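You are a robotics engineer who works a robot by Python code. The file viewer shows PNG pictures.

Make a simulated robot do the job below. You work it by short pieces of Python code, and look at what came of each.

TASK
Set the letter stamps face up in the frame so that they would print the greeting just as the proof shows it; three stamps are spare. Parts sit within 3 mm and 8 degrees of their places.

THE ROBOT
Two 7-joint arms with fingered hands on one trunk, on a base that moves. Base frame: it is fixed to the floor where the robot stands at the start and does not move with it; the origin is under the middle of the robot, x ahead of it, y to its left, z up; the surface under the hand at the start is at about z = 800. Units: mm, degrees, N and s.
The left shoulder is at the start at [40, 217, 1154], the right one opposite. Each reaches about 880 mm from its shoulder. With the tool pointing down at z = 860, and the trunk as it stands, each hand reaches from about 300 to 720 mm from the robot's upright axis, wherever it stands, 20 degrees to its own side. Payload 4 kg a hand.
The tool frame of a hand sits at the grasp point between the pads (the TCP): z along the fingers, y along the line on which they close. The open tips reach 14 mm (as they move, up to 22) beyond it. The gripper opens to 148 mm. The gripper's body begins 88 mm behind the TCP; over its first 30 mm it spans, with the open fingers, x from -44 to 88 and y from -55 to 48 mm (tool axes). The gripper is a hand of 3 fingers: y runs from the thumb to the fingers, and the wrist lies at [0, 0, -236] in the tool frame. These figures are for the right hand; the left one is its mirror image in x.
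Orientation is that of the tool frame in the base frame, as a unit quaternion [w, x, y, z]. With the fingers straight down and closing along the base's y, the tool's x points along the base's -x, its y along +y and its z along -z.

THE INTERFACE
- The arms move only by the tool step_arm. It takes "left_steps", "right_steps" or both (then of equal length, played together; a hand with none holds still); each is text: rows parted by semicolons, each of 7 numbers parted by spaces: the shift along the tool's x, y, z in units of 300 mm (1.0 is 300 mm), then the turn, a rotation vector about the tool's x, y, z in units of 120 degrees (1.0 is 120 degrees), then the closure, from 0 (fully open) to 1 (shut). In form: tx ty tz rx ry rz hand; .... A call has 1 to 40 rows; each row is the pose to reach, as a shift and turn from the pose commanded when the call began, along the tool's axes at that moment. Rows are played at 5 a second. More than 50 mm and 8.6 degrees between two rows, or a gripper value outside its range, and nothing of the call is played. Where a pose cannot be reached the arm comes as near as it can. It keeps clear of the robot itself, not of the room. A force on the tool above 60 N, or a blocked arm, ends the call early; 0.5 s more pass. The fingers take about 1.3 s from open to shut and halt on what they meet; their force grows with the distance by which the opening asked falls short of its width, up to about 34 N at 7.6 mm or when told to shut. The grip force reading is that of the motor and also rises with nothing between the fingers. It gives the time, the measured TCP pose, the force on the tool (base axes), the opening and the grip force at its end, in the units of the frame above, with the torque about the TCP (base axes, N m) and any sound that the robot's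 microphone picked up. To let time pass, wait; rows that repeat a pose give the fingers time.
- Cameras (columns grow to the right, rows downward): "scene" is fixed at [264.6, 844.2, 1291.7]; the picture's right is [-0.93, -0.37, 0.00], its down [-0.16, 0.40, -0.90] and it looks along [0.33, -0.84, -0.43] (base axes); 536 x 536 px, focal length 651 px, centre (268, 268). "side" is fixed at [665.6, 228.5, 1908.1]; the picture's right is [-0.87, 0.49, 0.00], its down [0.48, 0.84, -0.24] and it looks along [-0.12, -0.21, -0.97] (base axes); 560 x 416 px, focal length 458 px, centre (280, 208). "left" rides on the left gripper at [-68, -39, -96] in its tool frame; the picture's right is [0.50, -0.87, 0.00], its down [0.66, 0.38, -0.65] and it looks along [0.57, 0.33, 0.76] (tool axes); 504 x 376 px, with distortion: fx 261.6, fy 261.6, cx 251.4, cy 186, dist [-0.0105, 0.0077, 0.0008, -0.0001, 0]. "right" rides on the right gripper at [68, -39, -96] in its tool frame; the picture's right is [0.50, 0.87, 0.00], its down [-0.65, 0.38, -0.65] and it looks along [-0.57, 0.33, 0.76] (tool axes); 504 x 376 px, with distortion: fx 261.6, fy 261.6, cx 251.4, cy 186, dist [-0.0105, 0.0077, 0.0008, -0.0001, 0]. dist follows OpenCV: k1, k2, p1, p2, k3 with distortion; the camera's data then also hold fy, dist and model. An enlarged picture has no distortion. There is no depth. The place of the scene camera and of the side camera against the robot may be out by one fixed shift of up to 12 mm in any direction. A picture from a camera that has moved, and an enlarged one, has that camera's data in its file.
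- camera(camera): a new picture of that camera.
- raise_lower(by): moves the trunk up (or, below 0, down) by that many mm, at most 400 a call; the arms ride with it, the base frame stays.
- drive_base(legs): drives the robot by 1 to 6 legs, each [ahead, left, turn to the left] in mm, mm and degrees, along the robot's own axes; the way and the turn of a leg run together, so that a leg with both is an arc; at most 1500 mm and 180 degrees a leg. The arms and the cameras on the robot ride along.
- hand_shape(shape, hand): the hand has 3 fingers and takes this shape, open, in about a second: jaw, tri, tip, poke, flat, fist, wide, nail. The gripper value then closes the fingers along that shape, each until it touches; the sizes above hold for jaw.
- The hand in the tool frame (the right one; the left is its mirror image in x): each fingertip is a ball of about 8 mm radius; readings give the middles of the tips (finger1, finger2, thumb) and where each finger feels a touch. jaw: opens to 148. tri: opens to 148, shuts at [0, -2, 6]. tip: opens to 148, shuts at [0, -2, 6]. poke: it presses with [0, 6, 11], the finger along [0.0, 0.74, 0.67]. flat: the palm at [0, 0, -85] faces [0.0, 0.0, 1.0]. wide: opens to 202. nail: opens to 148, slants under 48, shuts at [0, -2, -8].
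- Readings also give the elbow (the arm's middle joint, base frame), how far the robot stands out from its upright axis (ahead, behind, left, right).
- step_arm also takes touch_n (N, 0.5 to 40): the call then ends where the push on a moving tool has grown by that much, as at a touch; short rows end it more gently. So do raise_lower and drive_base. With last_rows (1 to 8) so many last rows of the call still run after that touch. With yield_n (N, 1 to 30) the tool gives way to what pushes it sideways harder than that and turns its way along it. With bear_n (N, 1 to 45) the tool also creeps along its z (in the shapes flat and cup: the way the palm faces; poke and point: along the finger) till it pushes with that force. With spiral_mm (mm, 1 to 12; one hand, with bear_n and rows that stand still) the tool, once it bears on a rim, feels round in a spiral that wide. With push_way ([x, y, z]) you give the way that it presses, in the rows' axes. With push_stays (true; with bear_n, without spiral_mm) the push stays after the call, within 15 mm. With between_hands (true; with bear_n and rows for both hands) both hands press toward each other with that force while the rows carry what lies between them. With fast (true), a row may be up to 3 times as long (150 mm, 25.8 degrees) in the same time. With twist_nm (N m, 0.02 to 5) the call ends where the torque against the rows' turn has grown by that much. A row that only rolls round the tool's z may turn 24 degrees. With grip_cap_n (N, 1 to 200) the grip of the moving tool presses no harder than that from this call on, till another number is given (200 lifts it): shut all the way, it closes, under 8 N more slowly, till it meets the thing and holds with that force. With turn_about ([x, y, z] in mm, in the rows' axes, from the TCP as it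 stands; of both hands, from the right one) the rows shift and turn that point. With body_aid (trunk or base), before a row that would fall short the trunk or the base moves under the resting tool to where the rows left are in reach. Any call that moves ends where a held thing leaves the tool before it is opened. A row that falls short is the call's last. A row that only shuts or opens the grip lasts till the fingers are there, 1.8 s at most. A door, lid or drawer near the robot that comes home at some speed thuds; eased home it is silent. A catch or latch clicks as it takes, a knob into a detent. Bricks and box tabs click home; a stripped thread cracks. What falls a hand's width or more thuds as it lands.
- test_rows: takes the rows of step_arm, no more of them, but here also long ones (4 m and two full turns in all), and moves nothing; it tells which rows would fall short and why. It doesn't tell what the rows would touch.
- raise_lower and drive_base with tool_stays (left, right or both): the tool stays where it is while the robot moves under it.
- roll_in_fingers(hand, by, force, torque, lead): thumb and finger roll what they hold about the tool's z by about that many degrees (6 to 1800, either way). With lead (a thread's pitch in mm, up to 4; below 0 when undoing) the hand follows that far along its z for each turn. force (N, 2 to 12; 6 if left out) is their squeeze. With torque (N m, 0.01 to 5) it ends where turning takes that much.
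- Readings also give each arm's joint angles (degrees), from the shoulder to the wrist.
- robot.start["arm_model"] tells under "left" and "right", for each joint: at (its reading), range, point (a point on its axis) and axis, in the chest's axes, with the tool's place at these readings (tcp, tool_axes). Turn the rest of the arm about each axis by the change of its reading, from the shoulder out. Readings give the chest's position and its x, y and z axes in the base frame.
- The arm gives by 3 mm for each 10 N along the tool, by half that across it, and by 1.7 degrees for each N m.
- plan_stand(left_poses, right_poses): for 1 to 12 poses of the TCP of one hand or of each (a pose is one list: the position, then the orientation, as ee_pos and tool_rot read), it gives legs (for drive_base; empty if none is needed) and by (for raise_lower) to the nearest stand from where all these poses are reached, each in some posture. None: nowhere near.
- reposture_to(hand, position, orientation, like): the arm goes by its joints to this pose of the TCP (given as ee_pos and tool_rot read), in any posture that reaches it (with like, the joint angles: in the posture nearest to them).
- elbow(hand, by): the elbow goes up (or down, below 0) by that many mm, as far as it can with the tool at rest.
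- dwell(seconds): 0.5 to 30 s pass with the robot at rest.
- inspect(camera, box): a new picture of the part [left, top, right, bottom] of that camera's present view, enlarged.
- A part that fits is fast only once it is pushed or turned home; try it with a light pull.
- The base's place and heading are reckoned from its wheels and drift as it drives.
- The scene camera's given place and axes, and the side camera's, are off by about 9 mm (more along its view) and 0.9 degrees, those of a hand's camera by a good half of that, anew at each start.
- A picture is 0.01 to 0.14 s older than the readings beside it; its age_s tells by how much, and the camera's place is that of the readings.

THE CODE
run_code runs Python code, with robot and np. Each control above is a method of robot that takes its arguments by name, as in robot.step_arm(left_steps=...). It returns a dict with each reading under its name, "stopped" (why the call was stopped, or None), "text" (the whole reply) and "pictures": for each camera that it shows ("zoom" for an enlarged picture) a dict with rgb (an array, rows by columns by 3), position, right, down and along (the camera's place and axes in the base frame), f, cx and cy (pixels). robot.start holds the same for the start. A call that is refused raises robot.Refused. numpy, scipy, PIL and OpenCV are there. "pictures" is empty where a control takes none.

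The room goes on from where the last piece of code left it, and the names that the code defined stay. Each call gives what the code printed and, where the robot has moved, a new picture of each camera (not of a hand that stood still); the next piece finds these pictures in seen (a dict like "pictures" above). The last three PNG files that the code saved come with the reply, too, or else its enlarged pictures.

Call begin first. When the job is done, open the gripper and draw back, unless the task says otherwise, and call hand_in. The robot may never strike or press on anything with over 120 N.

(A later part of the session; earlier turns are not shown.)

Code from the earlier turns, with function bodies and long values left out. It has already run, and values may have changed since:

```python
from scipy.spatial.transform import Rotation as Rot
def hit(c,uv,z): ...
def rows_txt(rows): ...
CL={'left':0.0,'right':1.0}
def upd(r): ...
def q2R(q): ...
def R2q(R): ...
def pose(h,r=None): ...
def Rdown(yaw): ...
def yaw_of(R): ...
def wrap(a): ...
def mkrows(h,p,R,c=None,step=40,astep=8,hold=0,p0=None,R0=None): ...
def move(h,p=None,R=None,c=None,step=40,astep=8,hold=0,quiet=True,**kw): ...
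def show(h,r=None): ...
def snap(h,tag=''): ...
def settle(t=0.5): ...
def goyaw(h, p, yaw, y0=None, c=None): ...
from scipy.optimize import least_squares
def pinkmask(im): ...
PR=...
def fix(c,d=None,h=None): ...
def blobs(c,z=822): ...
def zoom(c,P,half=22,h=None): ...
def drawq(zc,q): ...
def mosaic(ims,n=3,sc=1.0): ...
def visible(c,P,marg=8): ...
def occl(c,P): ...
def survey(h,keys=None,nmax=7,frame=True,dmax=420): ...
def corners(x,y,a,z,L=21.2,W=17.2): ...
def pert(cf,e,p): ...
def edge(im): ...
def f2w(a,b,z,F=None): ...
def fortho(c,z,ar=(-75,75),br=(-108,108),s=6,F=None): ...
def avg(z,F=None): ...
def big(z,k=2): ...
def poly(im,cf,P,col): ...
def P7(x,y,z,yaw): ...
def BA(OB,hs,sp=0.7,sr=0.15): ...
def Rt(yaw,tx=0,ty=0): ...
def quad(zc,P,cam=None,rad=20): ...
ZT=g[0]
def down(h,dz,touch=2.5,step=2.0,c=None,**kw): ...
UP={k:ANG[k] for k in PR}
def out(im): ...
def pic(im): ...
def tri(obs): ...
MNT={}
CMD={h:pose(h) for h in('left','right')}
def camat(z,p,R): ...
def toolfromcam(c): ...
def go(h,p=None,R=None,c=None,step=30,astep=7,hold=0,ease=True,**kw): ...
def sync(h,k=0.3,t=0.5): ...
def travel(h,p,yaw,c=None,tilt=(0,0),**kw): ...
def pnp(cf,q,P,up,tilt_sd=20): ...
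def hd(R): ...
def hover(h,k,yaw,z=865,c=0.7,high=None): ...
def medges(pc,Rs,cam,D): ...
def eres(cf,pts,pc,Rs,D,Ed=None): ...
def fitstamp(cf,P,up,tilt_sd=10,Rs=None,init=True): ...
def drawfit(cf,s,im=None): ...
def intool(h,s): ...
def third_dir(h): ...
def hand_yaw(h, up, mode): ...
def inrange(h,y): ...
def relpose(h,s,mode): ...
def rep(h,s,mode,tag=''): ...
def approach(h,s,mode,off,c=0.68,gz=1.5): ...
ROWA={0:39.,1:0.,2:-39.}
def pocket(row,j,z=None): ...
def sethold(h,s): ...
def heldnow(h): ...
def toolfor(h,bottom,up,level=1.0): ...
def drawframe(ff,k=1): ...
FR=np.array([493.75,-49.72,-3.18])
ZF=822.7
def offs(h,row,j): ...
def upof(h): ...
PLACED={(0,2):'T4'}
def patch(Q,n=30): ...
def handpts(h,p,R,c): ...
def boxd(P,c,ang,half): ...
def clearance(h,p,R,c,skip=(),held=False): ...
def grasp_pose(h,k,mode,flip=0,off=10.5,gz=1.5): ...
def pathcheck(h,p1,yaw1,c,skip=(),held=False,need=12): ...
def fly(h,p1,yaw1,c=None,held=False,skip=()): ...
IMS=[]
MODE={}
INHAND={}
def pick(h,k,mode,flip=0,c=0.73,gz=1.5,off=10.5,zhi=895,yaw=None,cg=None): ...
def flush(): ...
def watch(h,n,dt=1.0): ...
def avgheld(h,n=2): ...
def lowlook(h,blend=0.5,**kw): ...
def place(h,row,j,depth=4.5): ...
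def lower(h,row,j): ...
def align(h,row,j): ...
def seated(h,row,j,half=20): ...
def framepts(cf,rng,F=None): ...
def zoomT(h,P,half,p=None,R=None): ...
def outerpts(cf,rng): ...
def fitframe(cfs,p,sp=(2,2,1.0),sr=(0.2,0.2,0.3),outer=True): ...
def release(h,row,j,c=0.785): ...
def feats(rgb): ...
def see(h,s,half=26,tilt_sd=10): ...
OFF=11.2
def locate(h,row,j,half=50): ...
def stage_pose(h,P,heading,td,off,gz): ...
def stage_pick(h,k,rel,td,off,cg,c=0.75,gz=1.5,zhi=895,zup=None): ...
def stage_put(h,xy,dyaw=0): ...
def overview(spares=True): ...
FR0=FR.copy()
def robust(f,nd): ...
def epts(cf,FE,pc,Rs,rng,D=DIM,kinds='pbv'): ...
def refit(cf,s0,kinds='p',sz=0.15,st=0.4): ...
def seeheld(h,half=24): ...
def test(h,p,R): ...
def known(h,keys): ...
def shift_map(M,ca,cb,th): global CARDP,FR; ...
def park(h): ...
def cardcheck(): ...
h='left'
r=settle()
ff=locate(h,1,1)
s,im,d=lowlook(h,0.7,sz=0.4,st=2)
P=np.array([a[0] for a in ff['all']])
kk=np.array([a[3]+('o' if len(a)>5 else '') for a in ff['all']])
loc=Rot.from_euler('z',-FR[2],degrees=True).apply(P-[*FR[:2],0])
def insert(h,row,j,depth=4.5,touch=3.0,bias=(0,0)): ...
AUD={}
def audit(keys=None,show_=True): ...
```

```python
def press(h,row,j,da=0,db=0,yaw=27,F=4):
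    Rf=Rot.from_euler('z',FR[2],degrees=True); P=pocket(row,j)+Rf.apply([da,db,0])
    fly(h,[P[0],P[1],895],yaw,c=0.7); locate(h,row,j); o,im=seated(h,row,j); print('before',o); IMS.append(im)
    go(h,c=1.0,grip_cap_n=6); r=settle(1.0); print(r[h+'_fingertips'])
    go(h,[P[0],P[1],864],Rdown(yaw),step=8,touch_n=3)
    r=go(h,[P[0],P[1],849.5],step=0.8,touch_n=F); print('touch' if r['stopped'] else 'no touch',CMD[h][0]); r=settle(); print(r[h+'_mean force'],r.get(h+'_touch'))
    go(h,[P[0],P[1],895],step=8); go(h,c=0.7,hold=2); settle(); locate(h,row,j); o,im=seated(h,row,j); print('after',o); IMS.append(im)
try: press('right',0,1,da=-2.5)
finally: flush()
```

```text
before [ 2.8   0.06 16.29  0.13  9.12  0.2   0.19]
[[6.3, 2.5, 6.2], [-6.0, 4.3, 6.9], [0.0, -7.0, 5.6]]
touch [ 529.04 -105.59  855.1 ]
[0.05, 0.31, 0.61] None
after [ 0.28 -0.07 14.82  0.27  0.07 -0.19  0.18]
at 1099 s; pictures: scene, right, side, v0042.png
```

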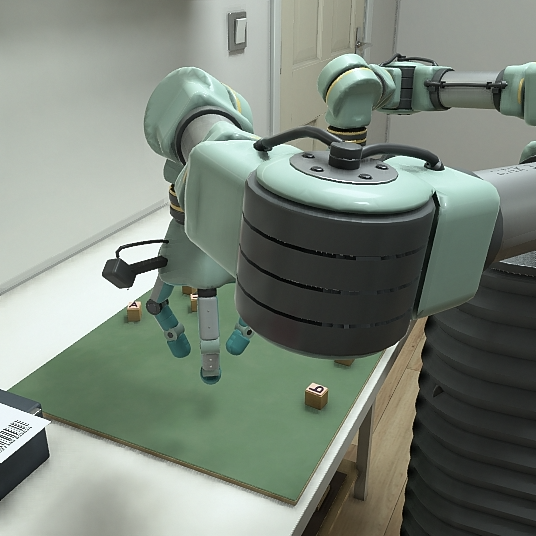

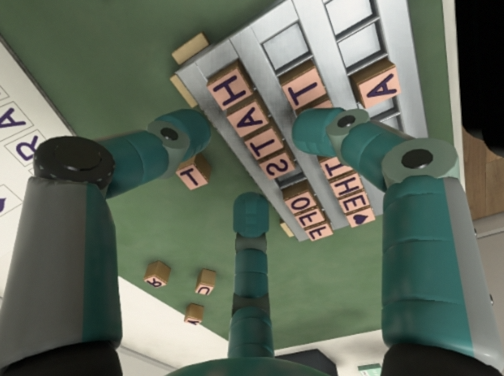

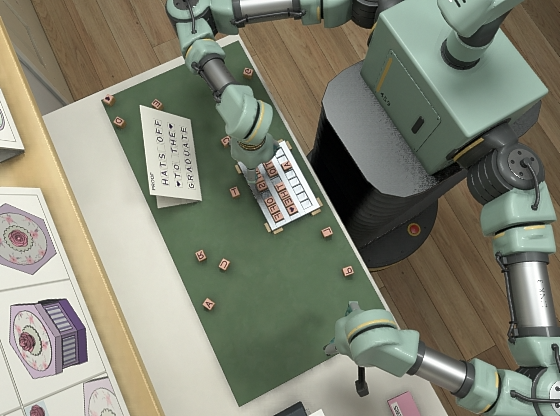

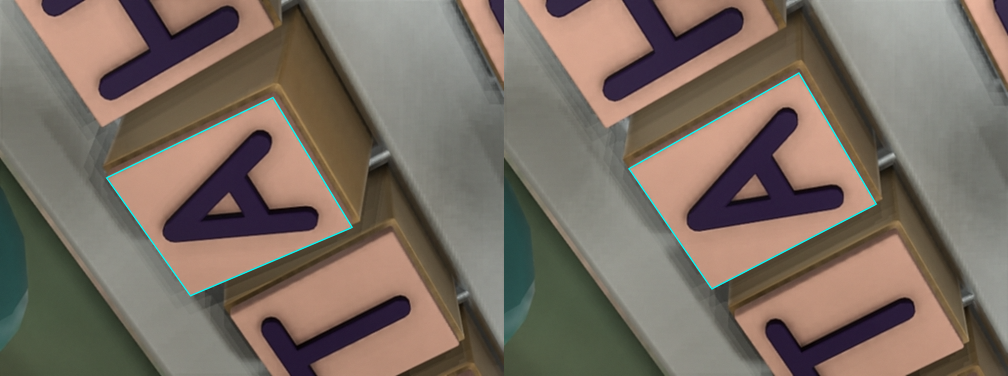

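```python
try:
    fly('right',[560,-440,895],2,c=0.75)
    pg,R,y=stage_pose('right',[*PR['V2'],ZT],UP['V2'],third_dir('right'),13,1.5); print(y,pathcheck('right',[pg[0],pg[1],895],y,0.75),test('right',[pg[0],pg[1],895],R),test('right',pg,R))
    stage_pick('right','V2',0,third_dir('right'),13,0.897,zhi=885); show('right')
    fly('right',[560,-440,895],2,held=True); fly('right',[540,-150,900],10,held=True)
    stage_put('right',(625,30),10); park('right')
finally: flush()
```

```text
2.3652585862485154 ('V2', 49.2) every row is in reach every row is in reach
shift V2 right yaw 2 [('D', 29.5), ('E2', 62.0), ('card', 82.6)]
 seen at [ 1.1 -0.5  0.3] 0.0 {'p': 94, 'b': 24, 'v': 48}
 seen at [ 1.6 -0.3  0.5] 0.0 {'p': 83, 'b': 24, 'v': 48}
 width 18.8 force 12.1 [[10.9, 3.4, 5.1], [1.5, -0.2, 1.0], [3.3, -11.6, 5.0]]
 lifted: width 18.9 force 11.7 (array([ 0.3, -0.8,  0.7]), -0.5, array([-2.3, -3.7]), {'p': 68, 'b': 24, 'v': 48})
right p [ 773.  -457.7  885.6] yaw 2.3 z [ 0.  0. -1.] F [-0.6, 0.3, -0.6] w 19.6 gf 12.3 J [88.0, 36.4, -84.4, 32.7, -130.4, 110.5, 48.0]
 put [('frame', 18.9), ('U', 23.7), ('in:F2', 30.6)]
 touch [0.   0.   1.91]
 now at [624.6  31.6 831.2] 47.9 0.42576183399576595 {'p': 69, 'b': 24, 'v': 48}
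at 1146 s; pictures: scene, right, side, v0043.png
```

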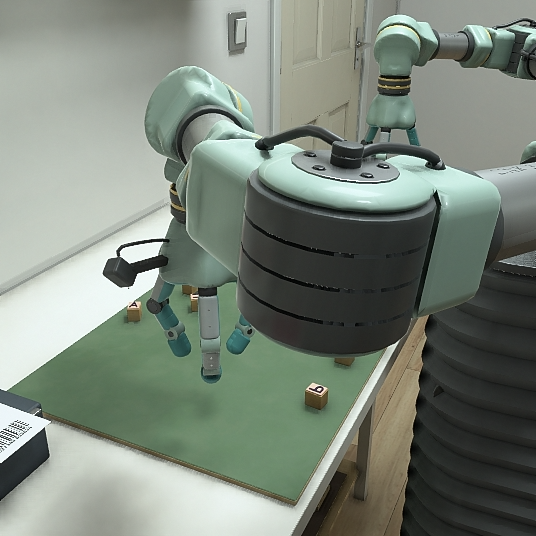

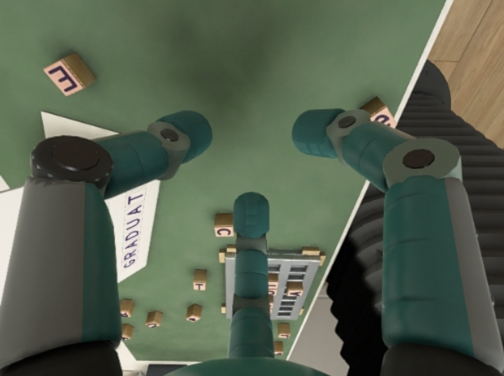

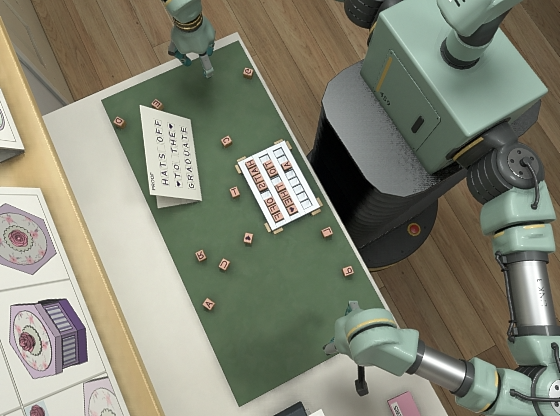

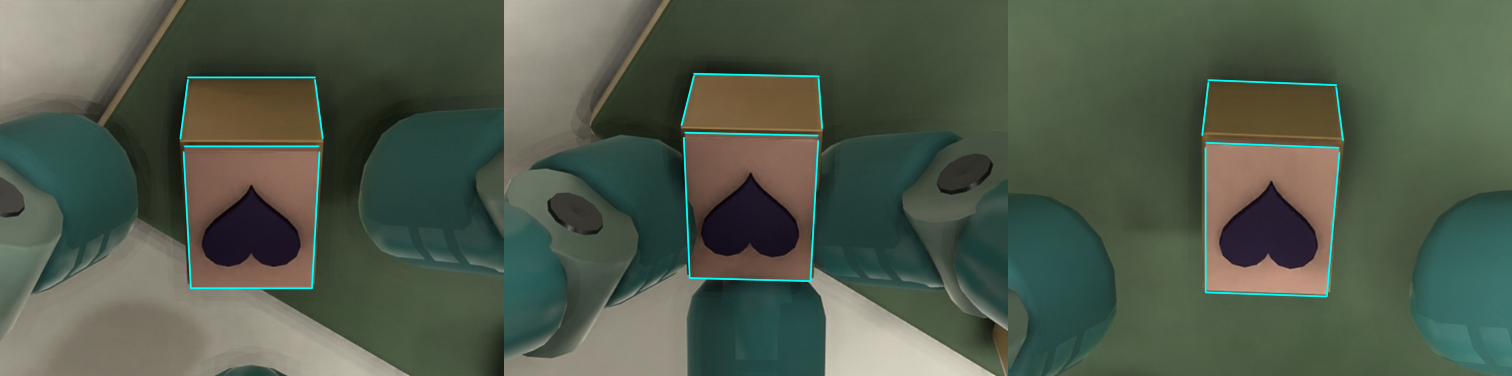

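```python
def put(h,row,j,depth=3.0,c=0.808):
    align(h,row,j); insert(h,row,j,depth,touch=4.0,bias=(0,0.25 if MODE[h]==0 else -0.2)); release(h,row,j,c)
try:
    pick('left','V2',0,off=OFF,gz=2.2); put('left',1,0); show('left')
    for rj in((1,1),(0,0),(0,1)): print(rj,seated('left',*rj)[0])
finally: flush()
```

```text
pick V2 left yaw 168 [('frame', 22.6), ('in:F2', 30.5), ('in:F1', 30.5)]
 seen at [ 0.2  0.1 -0.7] -0.5
 open along/across/depth/yaw/tiltA/tiltX [11.47  0.51  2.26  0.2   0.32  0.08] med 0.10 {'p': 96, 'b': 24, 'v': 48}
 width 21.8 force 10.7 [[-14.6, 5.0, 4.4], [-0.8, 0.2, 1.2], [-2.7, -14.2, 5.4]]
 closed along/across/depth/yaw/tiltA/tiltX [10.57  0.3   1.35 -0.59  3.04 -0.41] med 0.27 {'p': 60, 'b': 24, 'v': 42}
 lifted along/across/depth/yaw/tiltA/tiltX [10.77  0.4   1.24 -1.45  2.56 -0.27] med 0.12 {'p': 70, 'b': 24, 'v': 43}
 high along/across/depth/yaw/tiltA/tiltX [10.79  0.17  1.48 -1.05  2.73 -0.82] med 0.11 {'p': 66, 'b': 24, 'v': 40}
 carried along/across/depth/yaw/tiltA/tiltX [10.75  0.16  1.51 -1.18  2.96 -0.93] med 0.12 {'p': 63, 'b': 24, 'v': 40}
 frame [-1.05 -1.88  0.46 -0.04 -0.06 -0.21] {'r': 10, 'e': 28} 0.11
 low [-0.5 -0.5 -0.1 -0.8 -1.2  1.4] 70 {'r': 10, 'e': 23} off [ 0.73 -0.75  3.22  0.97 -0.85  0.59]
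 low [ 0.  -0.1  0.1 -2.1 -0.4  1.2] 67 {'r': 9, 'e': 25} off [ 0.04 -0.85  2.87  0.98 -0.3   1.45]
 low [ 0.3  0.   0.  -0.5 -0.3  0.1] 69 {'r': 10, 'e': 34} off [ 0.31 -0.11  2.68  0.31 -0.22  0.35]
 in: [ 0.1  0.2 -3.7  0.4  0.   0.3]  [ 0.2 -0.1 -0.2] slip [-0.1  0.2 -0.4  0.1  0.4  0.1] 
 open [-1.66, -0.27, 1.11] [None, None, [3.4, -30.3, 3.4]]
 seated V2 [ 0.4 -0.5 14.8  0.2  0.  -0.   0.2]
left p [ 492.2 -133.2  895.4] yaw 116.2 z [-0. -0. -1.] F [0.2, 0.4, 0.4] w 44.7 gf 0.0 J [87.5, -6.8, -87.3, 100.1, -129.7, 114.2, 95.4]
(1, 1) [ 0.27 -0.17 14.98  1.16 -0.15 -0.18  0.15]
(0, 0) [ 0.05  0.38 15.86 -0.07 -0.41 -0.47  0.21]
(0, 1) [ 0.04  0.17 15.9   0.35 -0.65 -0.83  0.12]
at 1183 s; pictures: scene, left, side, v0044.png
```

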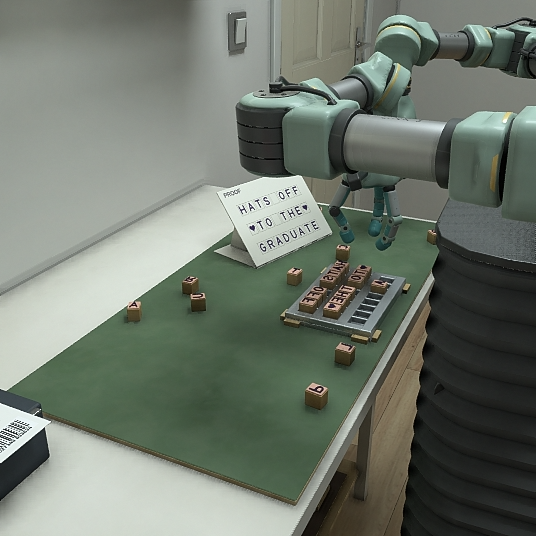

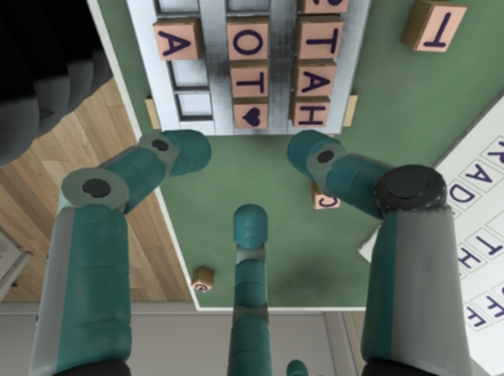

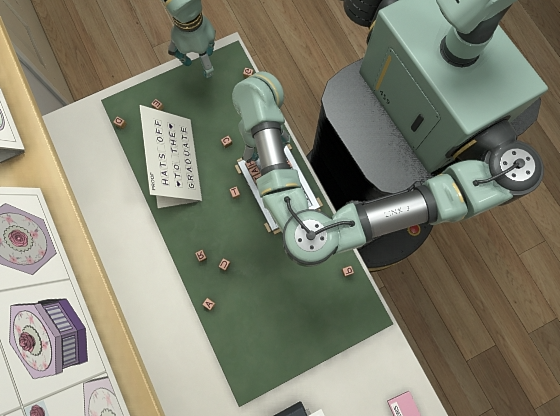

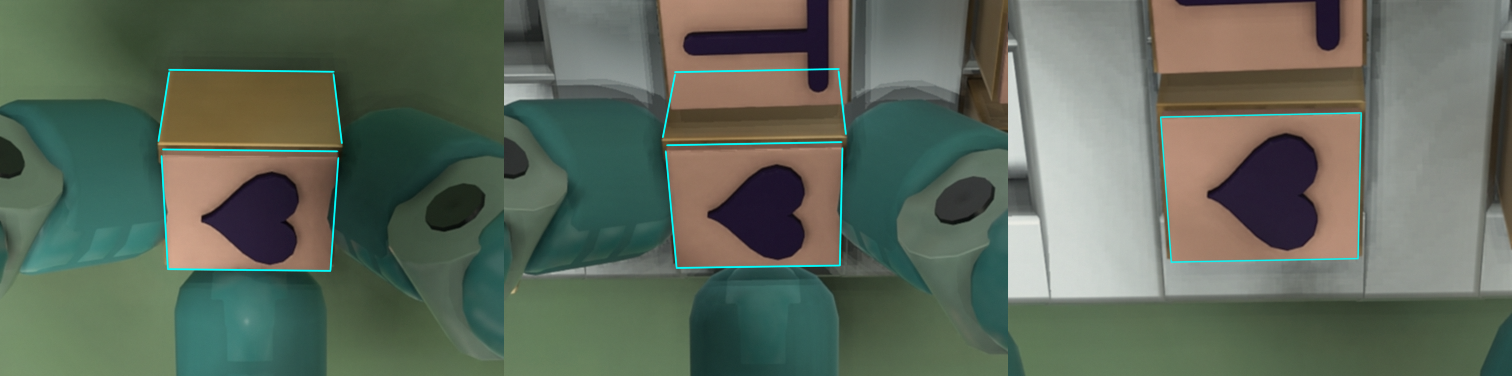

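```python
try:
    fly('left',[600,40,900],170)
    pick('left','R',0,off=OFF,gz=2.2); fly('left',[600,20,900],150,held=True); put('left',2,1); show('left')
    for rj in((2,2),(1,1),(1,2)): print(rj,seated('left',*rj)[0])
    park('left')
finally: flush()
```

```text
pick R left yaw 207 [('U', 15.6), ('A3', 62.8), ('card', 81.9)]
 seen at [-0.2  0.2  0. ] 0.1
 open along/across/depth/yaw/tiltA/tiltX [11.15  0.04  2.45 -0.1   0.01  0.  ] med 0.32 {'p': 77, 'b': 24, 'v': 48}
 width 22.0 force 8.2 [[-13.9, 6.3, 4.7], None, [-2.9, -13.6, 5.8]]
 closed along/across/depth/yaw/tiltA/tiltX [ 8.43  1.11  2.83 -1.52 -0.33  0.68] med 0.28 {'p': 63, 'b': 24, 'v': 19}
 lifted along/across/depth/yaw/tiltA/tiltX [ 9.85  0.89  1.43 -1.54  2.28 -0.66] med 0.15 {'p': 63, 'b': 24, 'v': 38}
 high along/across/depth/yaw/tiltA/tiltX [ 9.77  1.06  1.74 -2.35  2.47 -0.56] med 0.42 {'p': 53, 'b': 24, 'v': 38}
 carried along/across/depth/yaw/tiltA/tiltX [ 9.89  0.94  1.49 -1.66  2.72 -0.58] med 0.13 {'p': 64, 'b': 24, 'v': 39}
 frame [-1.   -0.77 -0.68  0.02 -0.03  0.14] {'r': 8, 'e': 48} 0.11
 low [-0.  -0.  -0.1  0.2  0.2 -0. ] 61 {'r': 11, 'e': 46} off [ 0.14 -0.59  3.22  0.09  0.11 -0.13]
 low [-0.  -0.  -0.1  0.   0.2 -0.1] 61 {'r': 11, 'e': 44} off [-0.71 -0.4   2.62  0.08  0.09 -0.04]
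 low [ 0.  -0.1 -0.1 -0.1 -0.2  0.2] 62 {'r': 11, 'e': 48} off [ 0.78  0.52  3.37  0.05 -0.2   0.04]
 low [-0.  -0.  -0.1 -0.3  0.1 -0.2] 65 {'r': 11, 'e': 47} off [ 0.4  -0.27  2.95 -0.1   0.05  0.17]
 in: [-0.2 -0.4 -3.3  0.  -0.2  0.2]  [0.  0.1 0.2] slip [ 0.  -0.1 -0.1 -0.1 -0.2  0.2] 
 open [-1.09, 0.22, 0.81] [[-13.9, 4.1, 5.6], None, [3.3, -28.5, 2.8]]
 seated R [-0.4  0.4 15.5  0.3 -0.2  0.   0.2]
left p [ 455.9 -111.4  894.5] yaw 118.2 z [-0. -0. -1.] F [0.3, 0.4, -0.2] w 42.9 gf 0.0 J [86.9, -4.7, -86.2, 110.4, -130.3, 116.1, 104.5]
(2, 2) [-0.76  0.61 15.84  0.37 -0.39 -0.21  0.13]
(1, 1) [-0.88  0.98 16.68  0.93 -0.06 -0.97  0.24]
(1, 2) [-0.96  0.56 16.47  0.56 -0.45 -0.59  0.13]
!! off left [ 3.8  0.1 -1.6] [-0.41  0.24 -0.32]
at 1231 s; pictures: scene, left, side, v0045.png
```

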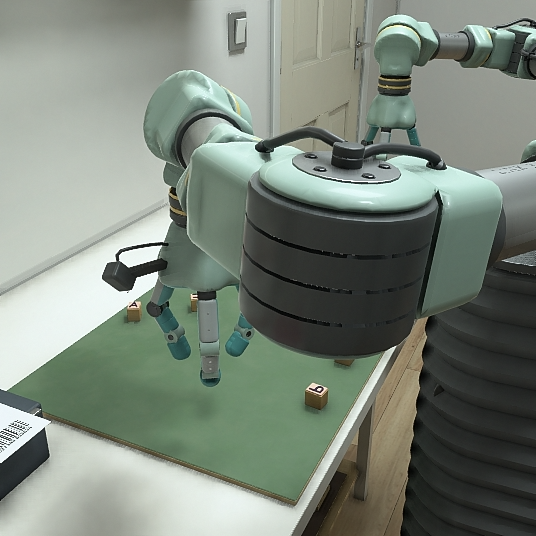

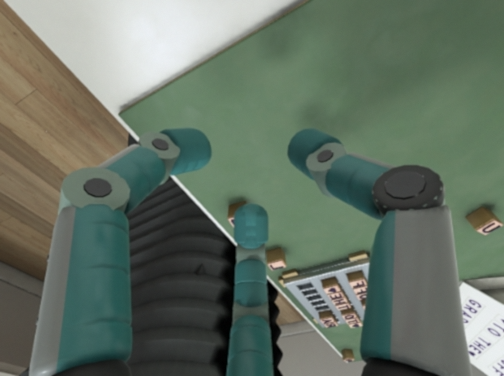

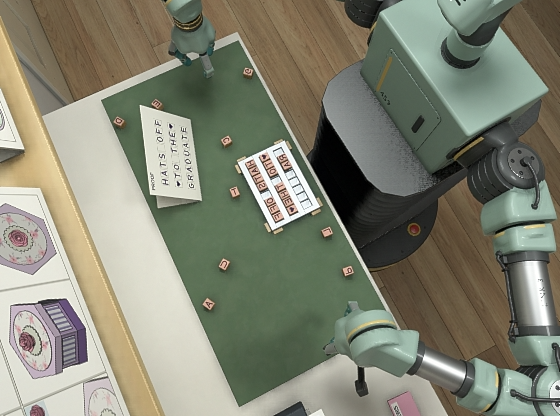

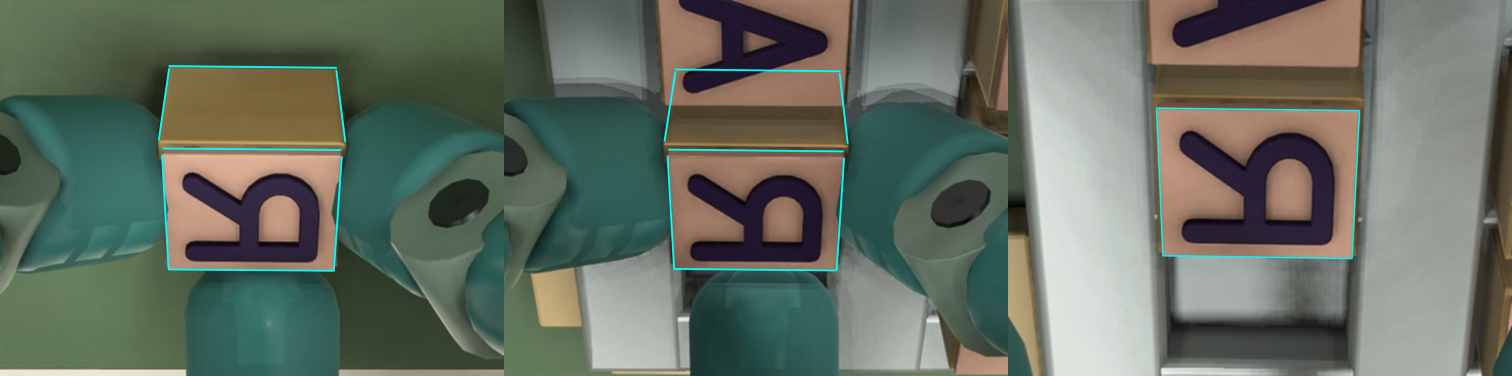

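```python
try:
    stage_pick('right','G',270,third_dir('right'),11.2,0.866); show('right')
    fly('right',[540,-150,900],60,held=True)
    stage_put('right',(630,25),43); park('right')
finally: flush()
```

```text
shift G right yaw 13 [('C', 117.5), ('card', 144.2), ('frame', 161.2)]
 seen at [-0.2  0.2  1. ] -0.2 {'p': 87, 'b': 24, 'v': 48}
 seen at [0.8 0.1 0.8] -0.4 {'p': 88, 'b': 24, 'v': 48}
 width 22.0 force 9.7 [[13.1, 6.4, 5.2], [0.0, -0.1, 1.4], [3.0, -14.0, 4.5]]
 lifted: width 22.1 force 8.6 (array([0.6, 1. , 0.5]), 1.9, array([-0.6, -0.7]), {'p': 73, 'b': 24, 'v': 38})
right p [ 421.  -347.5  895.6] yaw 12.3 z [ 0. -0. -1.] F [0.6, -0.4, -0.1] w 21.2 gf 7.2 J [83.3, 82.8, -82.3, 143.8, -126.3, 111.4, 102.5]
 put [('U', 26.4), ('frame', 26.8), ('in:F2', 44.1)]
 no touch [ 0.   0.  -0.5]
 now at [630.   24.  830.9] -136.4 0.08324405145437863 {'p': 91, 'b': 24, 'v': 48}
at 1270 s; pictures: scene, side, v0046.png
```

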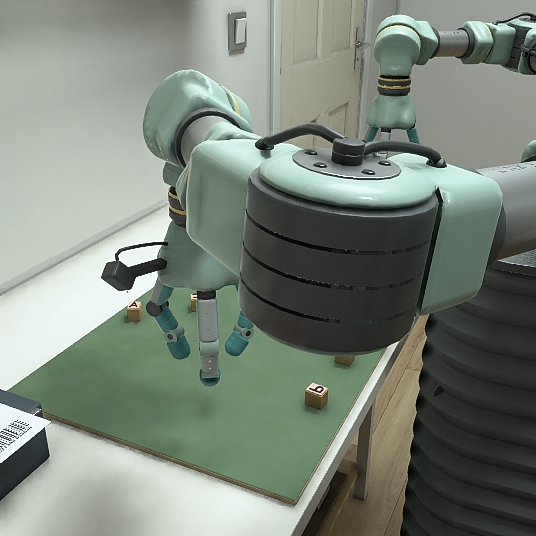

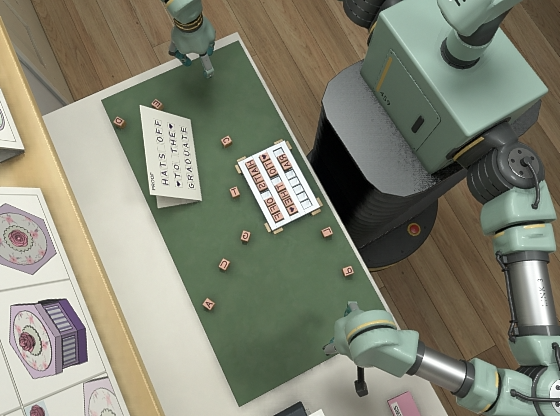

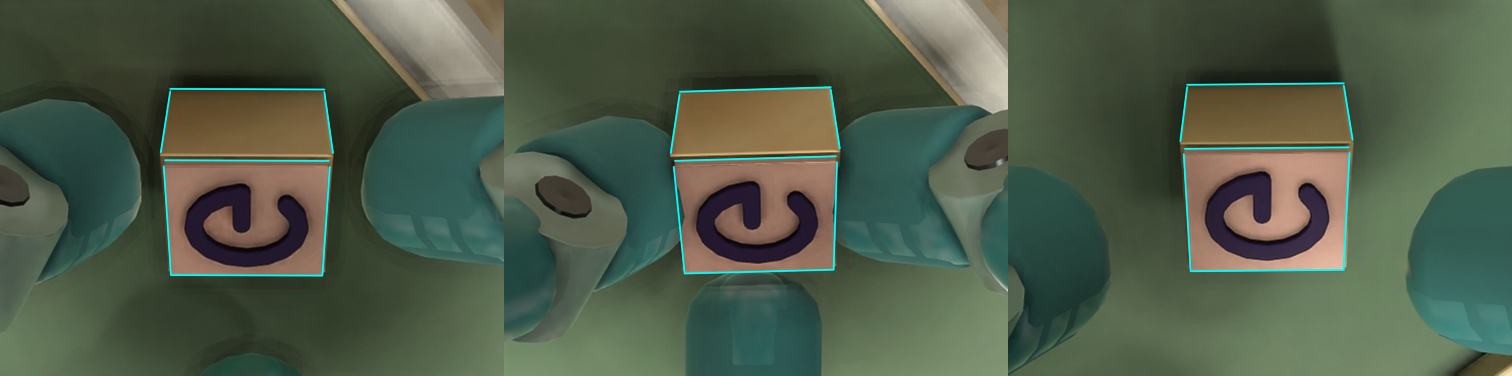

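```python
audit([(2,1),(2,2),(1,0),(1,1)],False)
LM={}
def locate(h,row,j,half=50):
    p,R=CMD[h]; P=pocket(row,j); cam=p+R.apply(MNT[h][0]); v=(cam-P)*[1,1,0]; v/=np.linalg.norm(v)
    zs=[zoomT(h,P,half),zoomT(h,P+v*12+(f2w(0,0,ZF)-P)*0.25,72)]; ff=fitframe(zs,p)
    if ff is None or ff['n']['r']<10: zs.append(zoomT(h,P+v*25+(f2w(0,0,ZF)-P)*0.3,110)); ff=fitframe(zs,p)
    if ff is None or ff['n']['e']<8 or ff['n']['r']<(3 if LM else 8) or ff['med']>0.25:
        if ff: print('weak',ff['x'],ff['n'],ff['tot'],ff['med']); IMS.append(drawframe(ff))
        else: IMS.append(zs[-1]['rgb'])
        raise RuntimeError('frame not located')
    x=ff['x']; CMD[h]=(p+x[:3],Rot.from_rotvec(np.radians(x[3:])*[0.5,0.5,1])*R)
    if LM and h in INHAND:
        es=[]; Rf=Rot.from_euler('z',FR[2],degrees=True)
        for (r_,j_),b in LM.items():
            Q=pocket(r_,j_,ZF+15.4); z=zoomT(h,Q,20); q=quad(z,Q,cam=z,rad=10)
            if q and abs(q['W']-16.96)<0.35: es.append(Rf.inv().apply([*(q['c']-Q[:2]),0])[1]-b)
        if es:
            w=0.7 if ff['n']['r']<14 else 0.4; CMD[h]=(CMD[h][0]-Rf.apply([0,w*np.mean(es),0]),CMD[h][1]); ff['n']['lm']=round(float(np.mean(es)),2)
    return ff
LM={(2,1):0.4}
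try:
    pick('left','G',0,off=OFF,gz=2.2); put('left',2,0); show('left')
    for rj in((2,1),(1,0),(1,1)): print(rj,seated('left',*rj)[0])
    park('left')
finally: flush()
```

```text
(1, 0) V2 [-0.2  0.1] yaw -0.0 L 21.45 W 16.55 q 0.7
(1, 1) T1 [-0.7  0.5] yaw 0.6 L 21.25 W 16.74 q 0.8
(2, 1) R [-0.3  0.6] yaw 0.0 L 21.19 W 16.66 q 0.7
(2, 2) A1 [-0.6  0.6] yaw -0.0 L 21.20 W 16.77 q 0.8
pick G left yaw -16 [('U', 23.6), ('frame', 25.8), ('in:F2', 42.7)]
 seen at [-1.4 -1.5  1. ] -0.1
 open along/across/depth/yaw/tiltA/tiltX [11.16 -0.65  1.89  0.19  0.22  0.26] med 0.09 {'p': 95, 'b': 24, 'v': 48}
 width 22.3 force 11.9 [[-13.2, 4.7, 5.1], [0.3, -0.1, 0.2], [-1.7, -14.3, 5.5]]
 closed along/across/depth/yaw/tiltA/tiltX [ 9.77 -0.1   0.45  1.65  2.58 -0.54] med 0.13 {'p': 69, 'b': 24, 'v': 33}
 lifted along/across/depth/yaw/tiltA/tiltX [10.46 -0.22  0.46 -1.77  1.87 -0.65] med 0.13 {'p': 72, 'b': 24, 'v': 32}
 high along/across/depth/yaw/tiltA/tiltX [10.17  0.13  0.98 -2.2   0.96  0.23] med 0.11 {'p': 72, 'b': 24, 'v': 33}
 carried along/across/depth/yaw/tiltA/tiltX [ 9.81  0.56  0.54 -0.72  3.04  0.98] med 0.10 {'p': 62, 'b': 24, 'v': 26}
Traceback (most recent call last):
  File "code80", line 3, in put
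    align(h,row,j); insert(h,row,j,depth,touch=4.0,bias=(0,0.25 if MODE[h]==0 else -0.2)); release(h,row,j,c)
    ~~~~~^^^^^^^^^
  File "code50", line 19, in align
    s,im=avgheld(h); rep(h,s,mode,' carried'); lower(h,row,j)
                                               ~~~~~^^^^^^^^^
  File "code50", line 10, in lower
    ff=locate(h,row,j); print(' frame',ff['x'].round(2),ff['n'],round(ff['med'],2))
  File "code83", line 11, in locate
    raise RuntimeError('frame not located')
RuntimeError: frame not located
at 1297 s; pictures: scene, left, side, v0047.png
```

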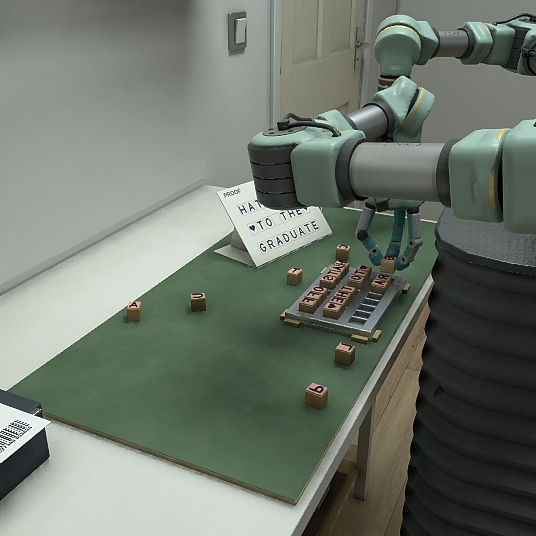

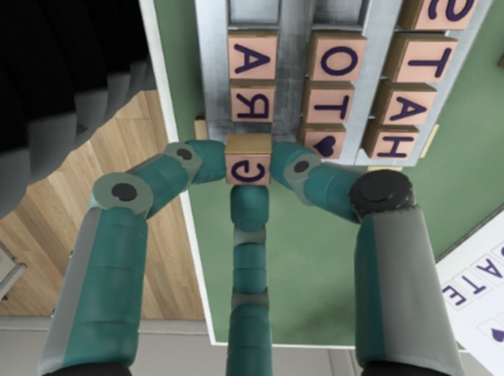

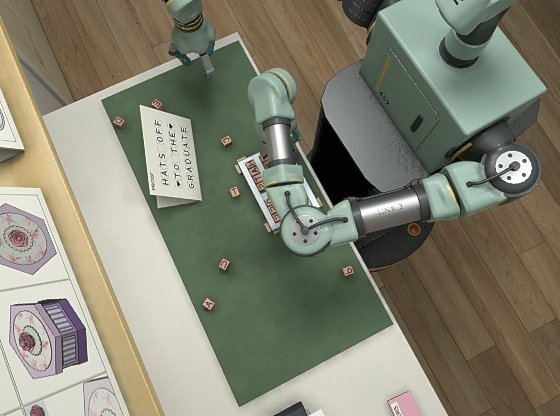

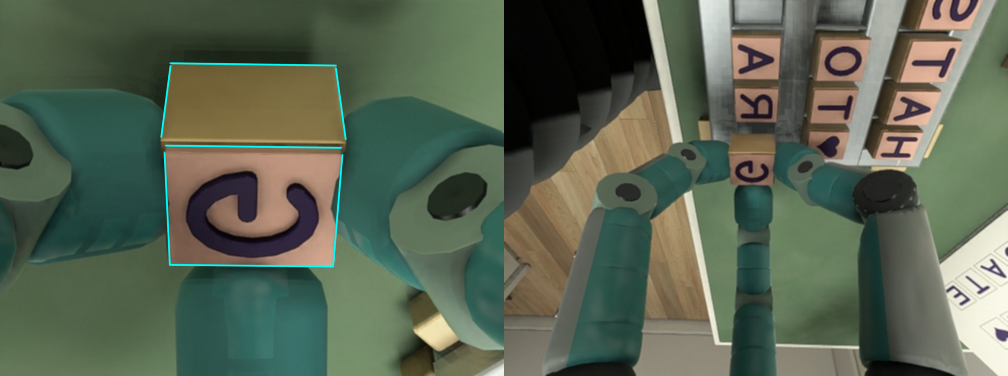

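```python
def lmpos(rj):
    a,b=AUD[rj]; return np.array([a+0.25,b-0.3+0.065*rj[1]])
locate_f=locate; LM={}
USE=[]
def locate(h,row,j,half=50):
    if not USE: return locate_f(h,row,j,half)
    p,R=CMD[h]; P=pocket(row,j); Rf=Rot.from_euler('z',FR[2],degrees=True); obs=[]
    for rj in USE:
        Q=pocket(*rj,ZF+15.4)+Rf.apply([*lmpos(rj),0]); z=zoomT(h,Q,20); q=quad(z,Q,cam=z,rad=10)
        if q and abs(q['W']-16.96)<0.6 and abs(q['L']-20.97)<0.7 and q['q']>0.45: obs.append((z,q,Q))
    if len(obs)<2: raise RuntimeError('landmarks not seen')
    cam=p+R.apply(MNT[h][0]); v=(cam-P)*[1,1,0]; v/=np.linalg.norm(v); zf=zoomT(h,P+v*12,60); x=np.zeros(6); pts=[]
    for it in range(3):
        if it: cf=pert(zf,x,p); pts=framepts(cf,0.9)+outerpts(cf,0.9)
        def f(x):
            o=[]
            for z,q,Q in obs:
                X=hit(pert(z,x,p),q['uv'],Q[2])[:,:2]; per=np.linalg.norm(X-np.roll(X,1,0),axis=1).sum()/4
                o+=[*((X.mean(0)-Q[:2])/0.25),(per-18.965)/0.08]
            if pts:
                e=np.array([(hit(pert(zf,x,p),np.array([a[2] for a in pts]),ZF)-np.array([a[0] for a in pts]))*np.array([a[1] for a in pts])])[0].sum(1)/0.3
                o+=list(np.sign(e)*np.sqrt(np.log1p(e**2)+1e-12)*0.6)
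            return np.r_[o,x[:3]/(2,2,0.8),x[3:]/(0.15,0.15,0.3)]
        x=least_squares(f,x,max_nfev=15).x
    e=f(x); CMD[h]=(p+x[:3],Rot.from_rotvec(np.radians(x[3:])*[0.5,0.5,1])*R)
    return dict(x=x,n=dict(lm=len(obs),pts=len(pts),res=round(float(np.abs(e[:3*len(obs)].reshape(-1,3)[:,:2]).max()*.25),2)),med=0.)
USE=[(2,1),(2,2),(1,1),(1,2)]
try:
    lower('left',2,0); insert('left',2,0,3.0,touch=4.0,bias=(0,0.2)); release('left',2,0,0.808); show('left')
    for rj in((2,1),(1,0),(1,1)): print(rj,seated('left',*rj)[0])
    park('left')
finally: flush(); USE=[]
```

```text
frame [-1.58 -0.41  0.02  0.03  0.02  0.14] {'lm': 4, 'pts': 15, 'res': 0.09} 0.0
 low [ 0.2 -0.1 -0.2  0.3  0.   1.3] 66 {'lm': 4, 'pts': 13, 'res': 0.08} off [ 0.68 -0.15  3.07  1.06  0.04 -0.23]
 low [ 0.1 -0.1 -0.1 -0.1  0.2  1. ] 62 {'lm': 4, 'pts': 13, 'res': 0.09} off [ 0.29 -0.27  2.4   0.6   0.17  0.09]
 in: [-0.5  0.4 -2.2  0.5  1.  -0.8]  [-0.  -0.1 -0.3] slip [ 0.2  0.3  0.4  1.2  1.1 -0.1] 
 open [-1.21, -0.01, 1.05] [None, None, [2.7, -30.5, 2.1]]
 seated G [ 0.2  0.4 15.4  0.1  0.4  0.4  0.2]
left p [ 454.1 -131.7  893.2] yaw 116.5 z [ 0.  0. -1.] F [-0.6, 0.1, 0.4] w 43.8 gf 0.2 J [83.5, -8.5, -83.8, 106.7, -136.9, 122.7, 98.6]
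(2, 1) [-0.11  0.39 15.62  0.01  0.34  0.14  0.06]
(1, 0) [-0.14  0.55 16.16 -0.66  0.15 -0.42  0.26]
(1, 1) [-0.59  0.59 16.14  0.8  -0.35 -0.54  0.13]
at 1316 s; pictures: scene, left, side, v0048.png
```

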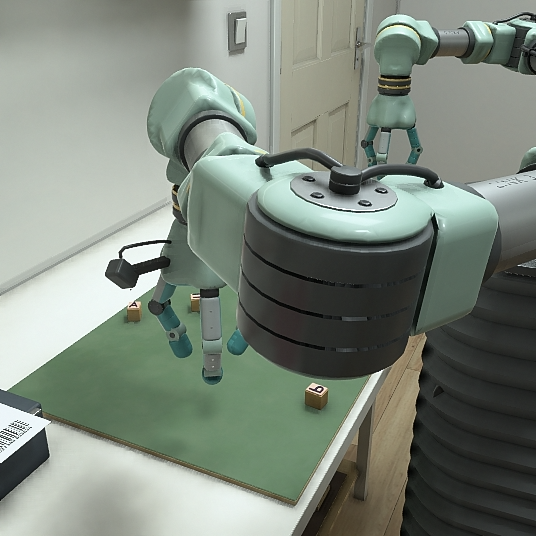

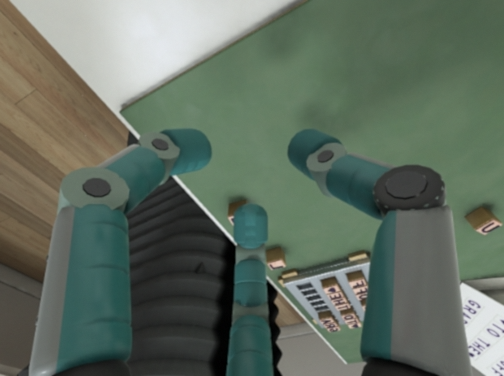

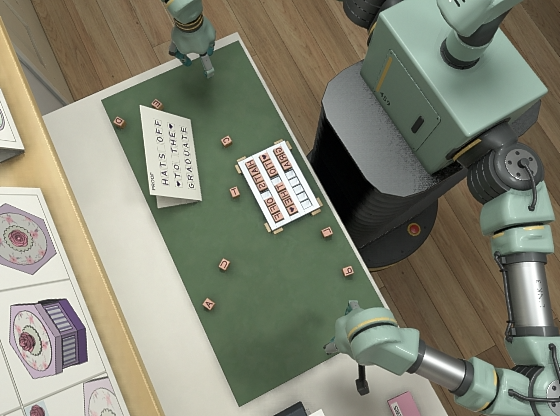

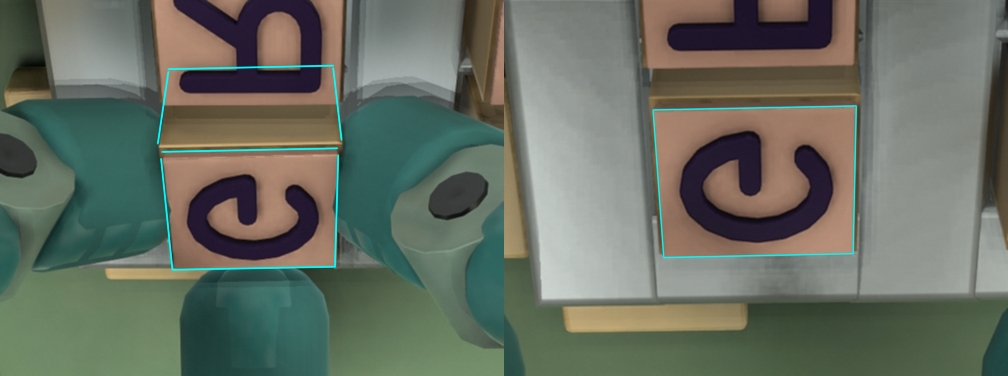

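```python
def via(h,pts,yaw,c=None,held=False):
    for p in pts:
        w=pathcheck(h,p,yaw,CL[h] if c is None else c,(),held); t=test(h,p,Rdown(yaw)); print('  via',np.round(p),w,t)
        assert w[1]>=15 and 'every row' in t
        travel(h,p,yaw,c=c,step=22)
audit([(2,0),(2,1),(2,2),(1,0),(1,1),(1,2)],False)
try:
    pg,R,y=grasp_pose('right','D',1,0,OFF)
    via('right',[[560,-450,895],[735,-465,885],[pg[0],pg[1],880]],y,c=0.73)
    pick('right','D',1,off=OFF,gz=2.2,zhi=880); show('right')
    via('right',[[735,-465,885],[560,-450,895],[500,-200,900]],y,held=True)
    USE=[(2,2),(2,1),(1,2),(1,1)]
    put('right',2,3); show('right')
finally: flush(); USE=[]
```

```text
(1, 0) V2 [-0.3  0.5] yaw -0.7 L 21.39 W 16.61 q 0.7
(1, 1) T1 [-0.7  0.5] yaw 0.5 L 21.25 W 16.74 q 0.8
(1, 2) O1 [-0.7  0.3] yaw 0.3 L 21.22 W 16.80 q 0.8
(2, 0) G [0.  0.8] yaw 0.1 L 21.21 W 16.62 q 0.7
(2, 1) R [-0.3  0.5] yaw -0.0 L 21.20 W 16.74 q 0.8
(2, 2) A1 [-0.6  0.6] yaw -0.1 L 21.20 W 16.78 q 0.8
  via [ 560 -450  895] ('E2', 85.7) every row is in reach
  via [ 735 -465  885] ('D', 55.1) every row is in reach
  via [ 773. -388.  880.] ('card', 21.8) every row is in reach
pick D right yaw 1 [('card', 33.2), ('E2', 59.4), ('C', 207.7)]
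 seen at [ 1.3 -0.6  0.9] 0.1
 open along/across/depth/yaw/tiltA/tiltX [10.72 -0.09  2.34  0.23  0.41 -0.24] med 0.25 {'p': 85, 'b': 24, 'v': 48}
 width 23.5 force 12.8 [[13.5, 5.0, 5.5], [-0.2, -0.5, 0.3], [3.1, -14.1, 5.0]]
 closed along/across/depth/yaw/tiltA/tiltX [ 9.44 -0.1   1.41 -1.21  3.24 -0.83] med 0.14 {'p': 59, 'b': 24, 'v': 35}
 lifted along/across/depth/yaw/tiltA/tiltX [ 9.54  0.02  1.6  -0.48  1.79 -0.28] med 0.09 {'p': 58, 'b': 24, 'v': 39}
 high along/across/depth/yaw/tiltA/tiltX [ 9.74  0.07  1.47 -0.3   3.05 -0.44] med 0.08 {'p': 52, 'b': 24, 'v': 39}
right p [ 773.7 -388.   880. ] yaw 0.9 z [-0.  0. -1.] F [0.0, 0.8, 0.1] w 23.2 gf 12.3 J [90.7, 36.8, -95.4, 47.7, -119.1, 104.6, 67.0]
  via [ 735 -465  885] ('card', 26.3) every row is in reach
  via [ 560 -450  895] ('E2', 58.4) every row is in reach
  via [ 500 -200  900] ('C', 54.4) every row is in reach
 carried along/across/depth/yaw/tiltA/tiltX [ 9.54  0.15  1.62  0.21  2.83 -0.01] med 0.18 {'p': 57, 'b': 24, 'v': 38}
 frame [-1.04  1.54 -0.22  0.03 -0.01  0.29] {'lm': 3, 'pts': 22, 'res': 0.17} 0.0
 low [ 0.2 -0.2 -0.   1.   0.  -0.4] 56 {'lm': 2, 'pts': 19, 'res': 0.18} off [-0.06 -0.43  3.25 -0.28  0.01 -0.73]
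 low [ 0.   0.  -0.1  0.4  0.4 -0.2] 57 {'lm': 2, 'pts': 19, 'res': 0.1} off [-0.12 -0.24  3.07 -0.    0.28 -0.27]
 in: [ 0.3  0.6 -2.8  0.2 -0.3 -0.6]  [-0.5  0.1 -0.1] slip [-0.2  0.4 -0.3  0.5 -0.8  0.1] 
 open [-0.12, -0.19, 0.17] [[14.0, 4.2, 4.8], None, [2.9, -14.5, 5.4]]
 seated D [ 0.2  0.3 15.5  0.4  0.4  0.1  0.1]
right p [459.2 -50.3 893.3] yaw 56.9 z [ 0. -0. -1.] F [0.2, 0.5, -0.1] w 44.0 gf 0.0 J [91.1, 20.9, -91.9, 133.7, -124.8, 107.1, 111.9]
at 1367 s; pictures: scene, right, side, v0049.png
```

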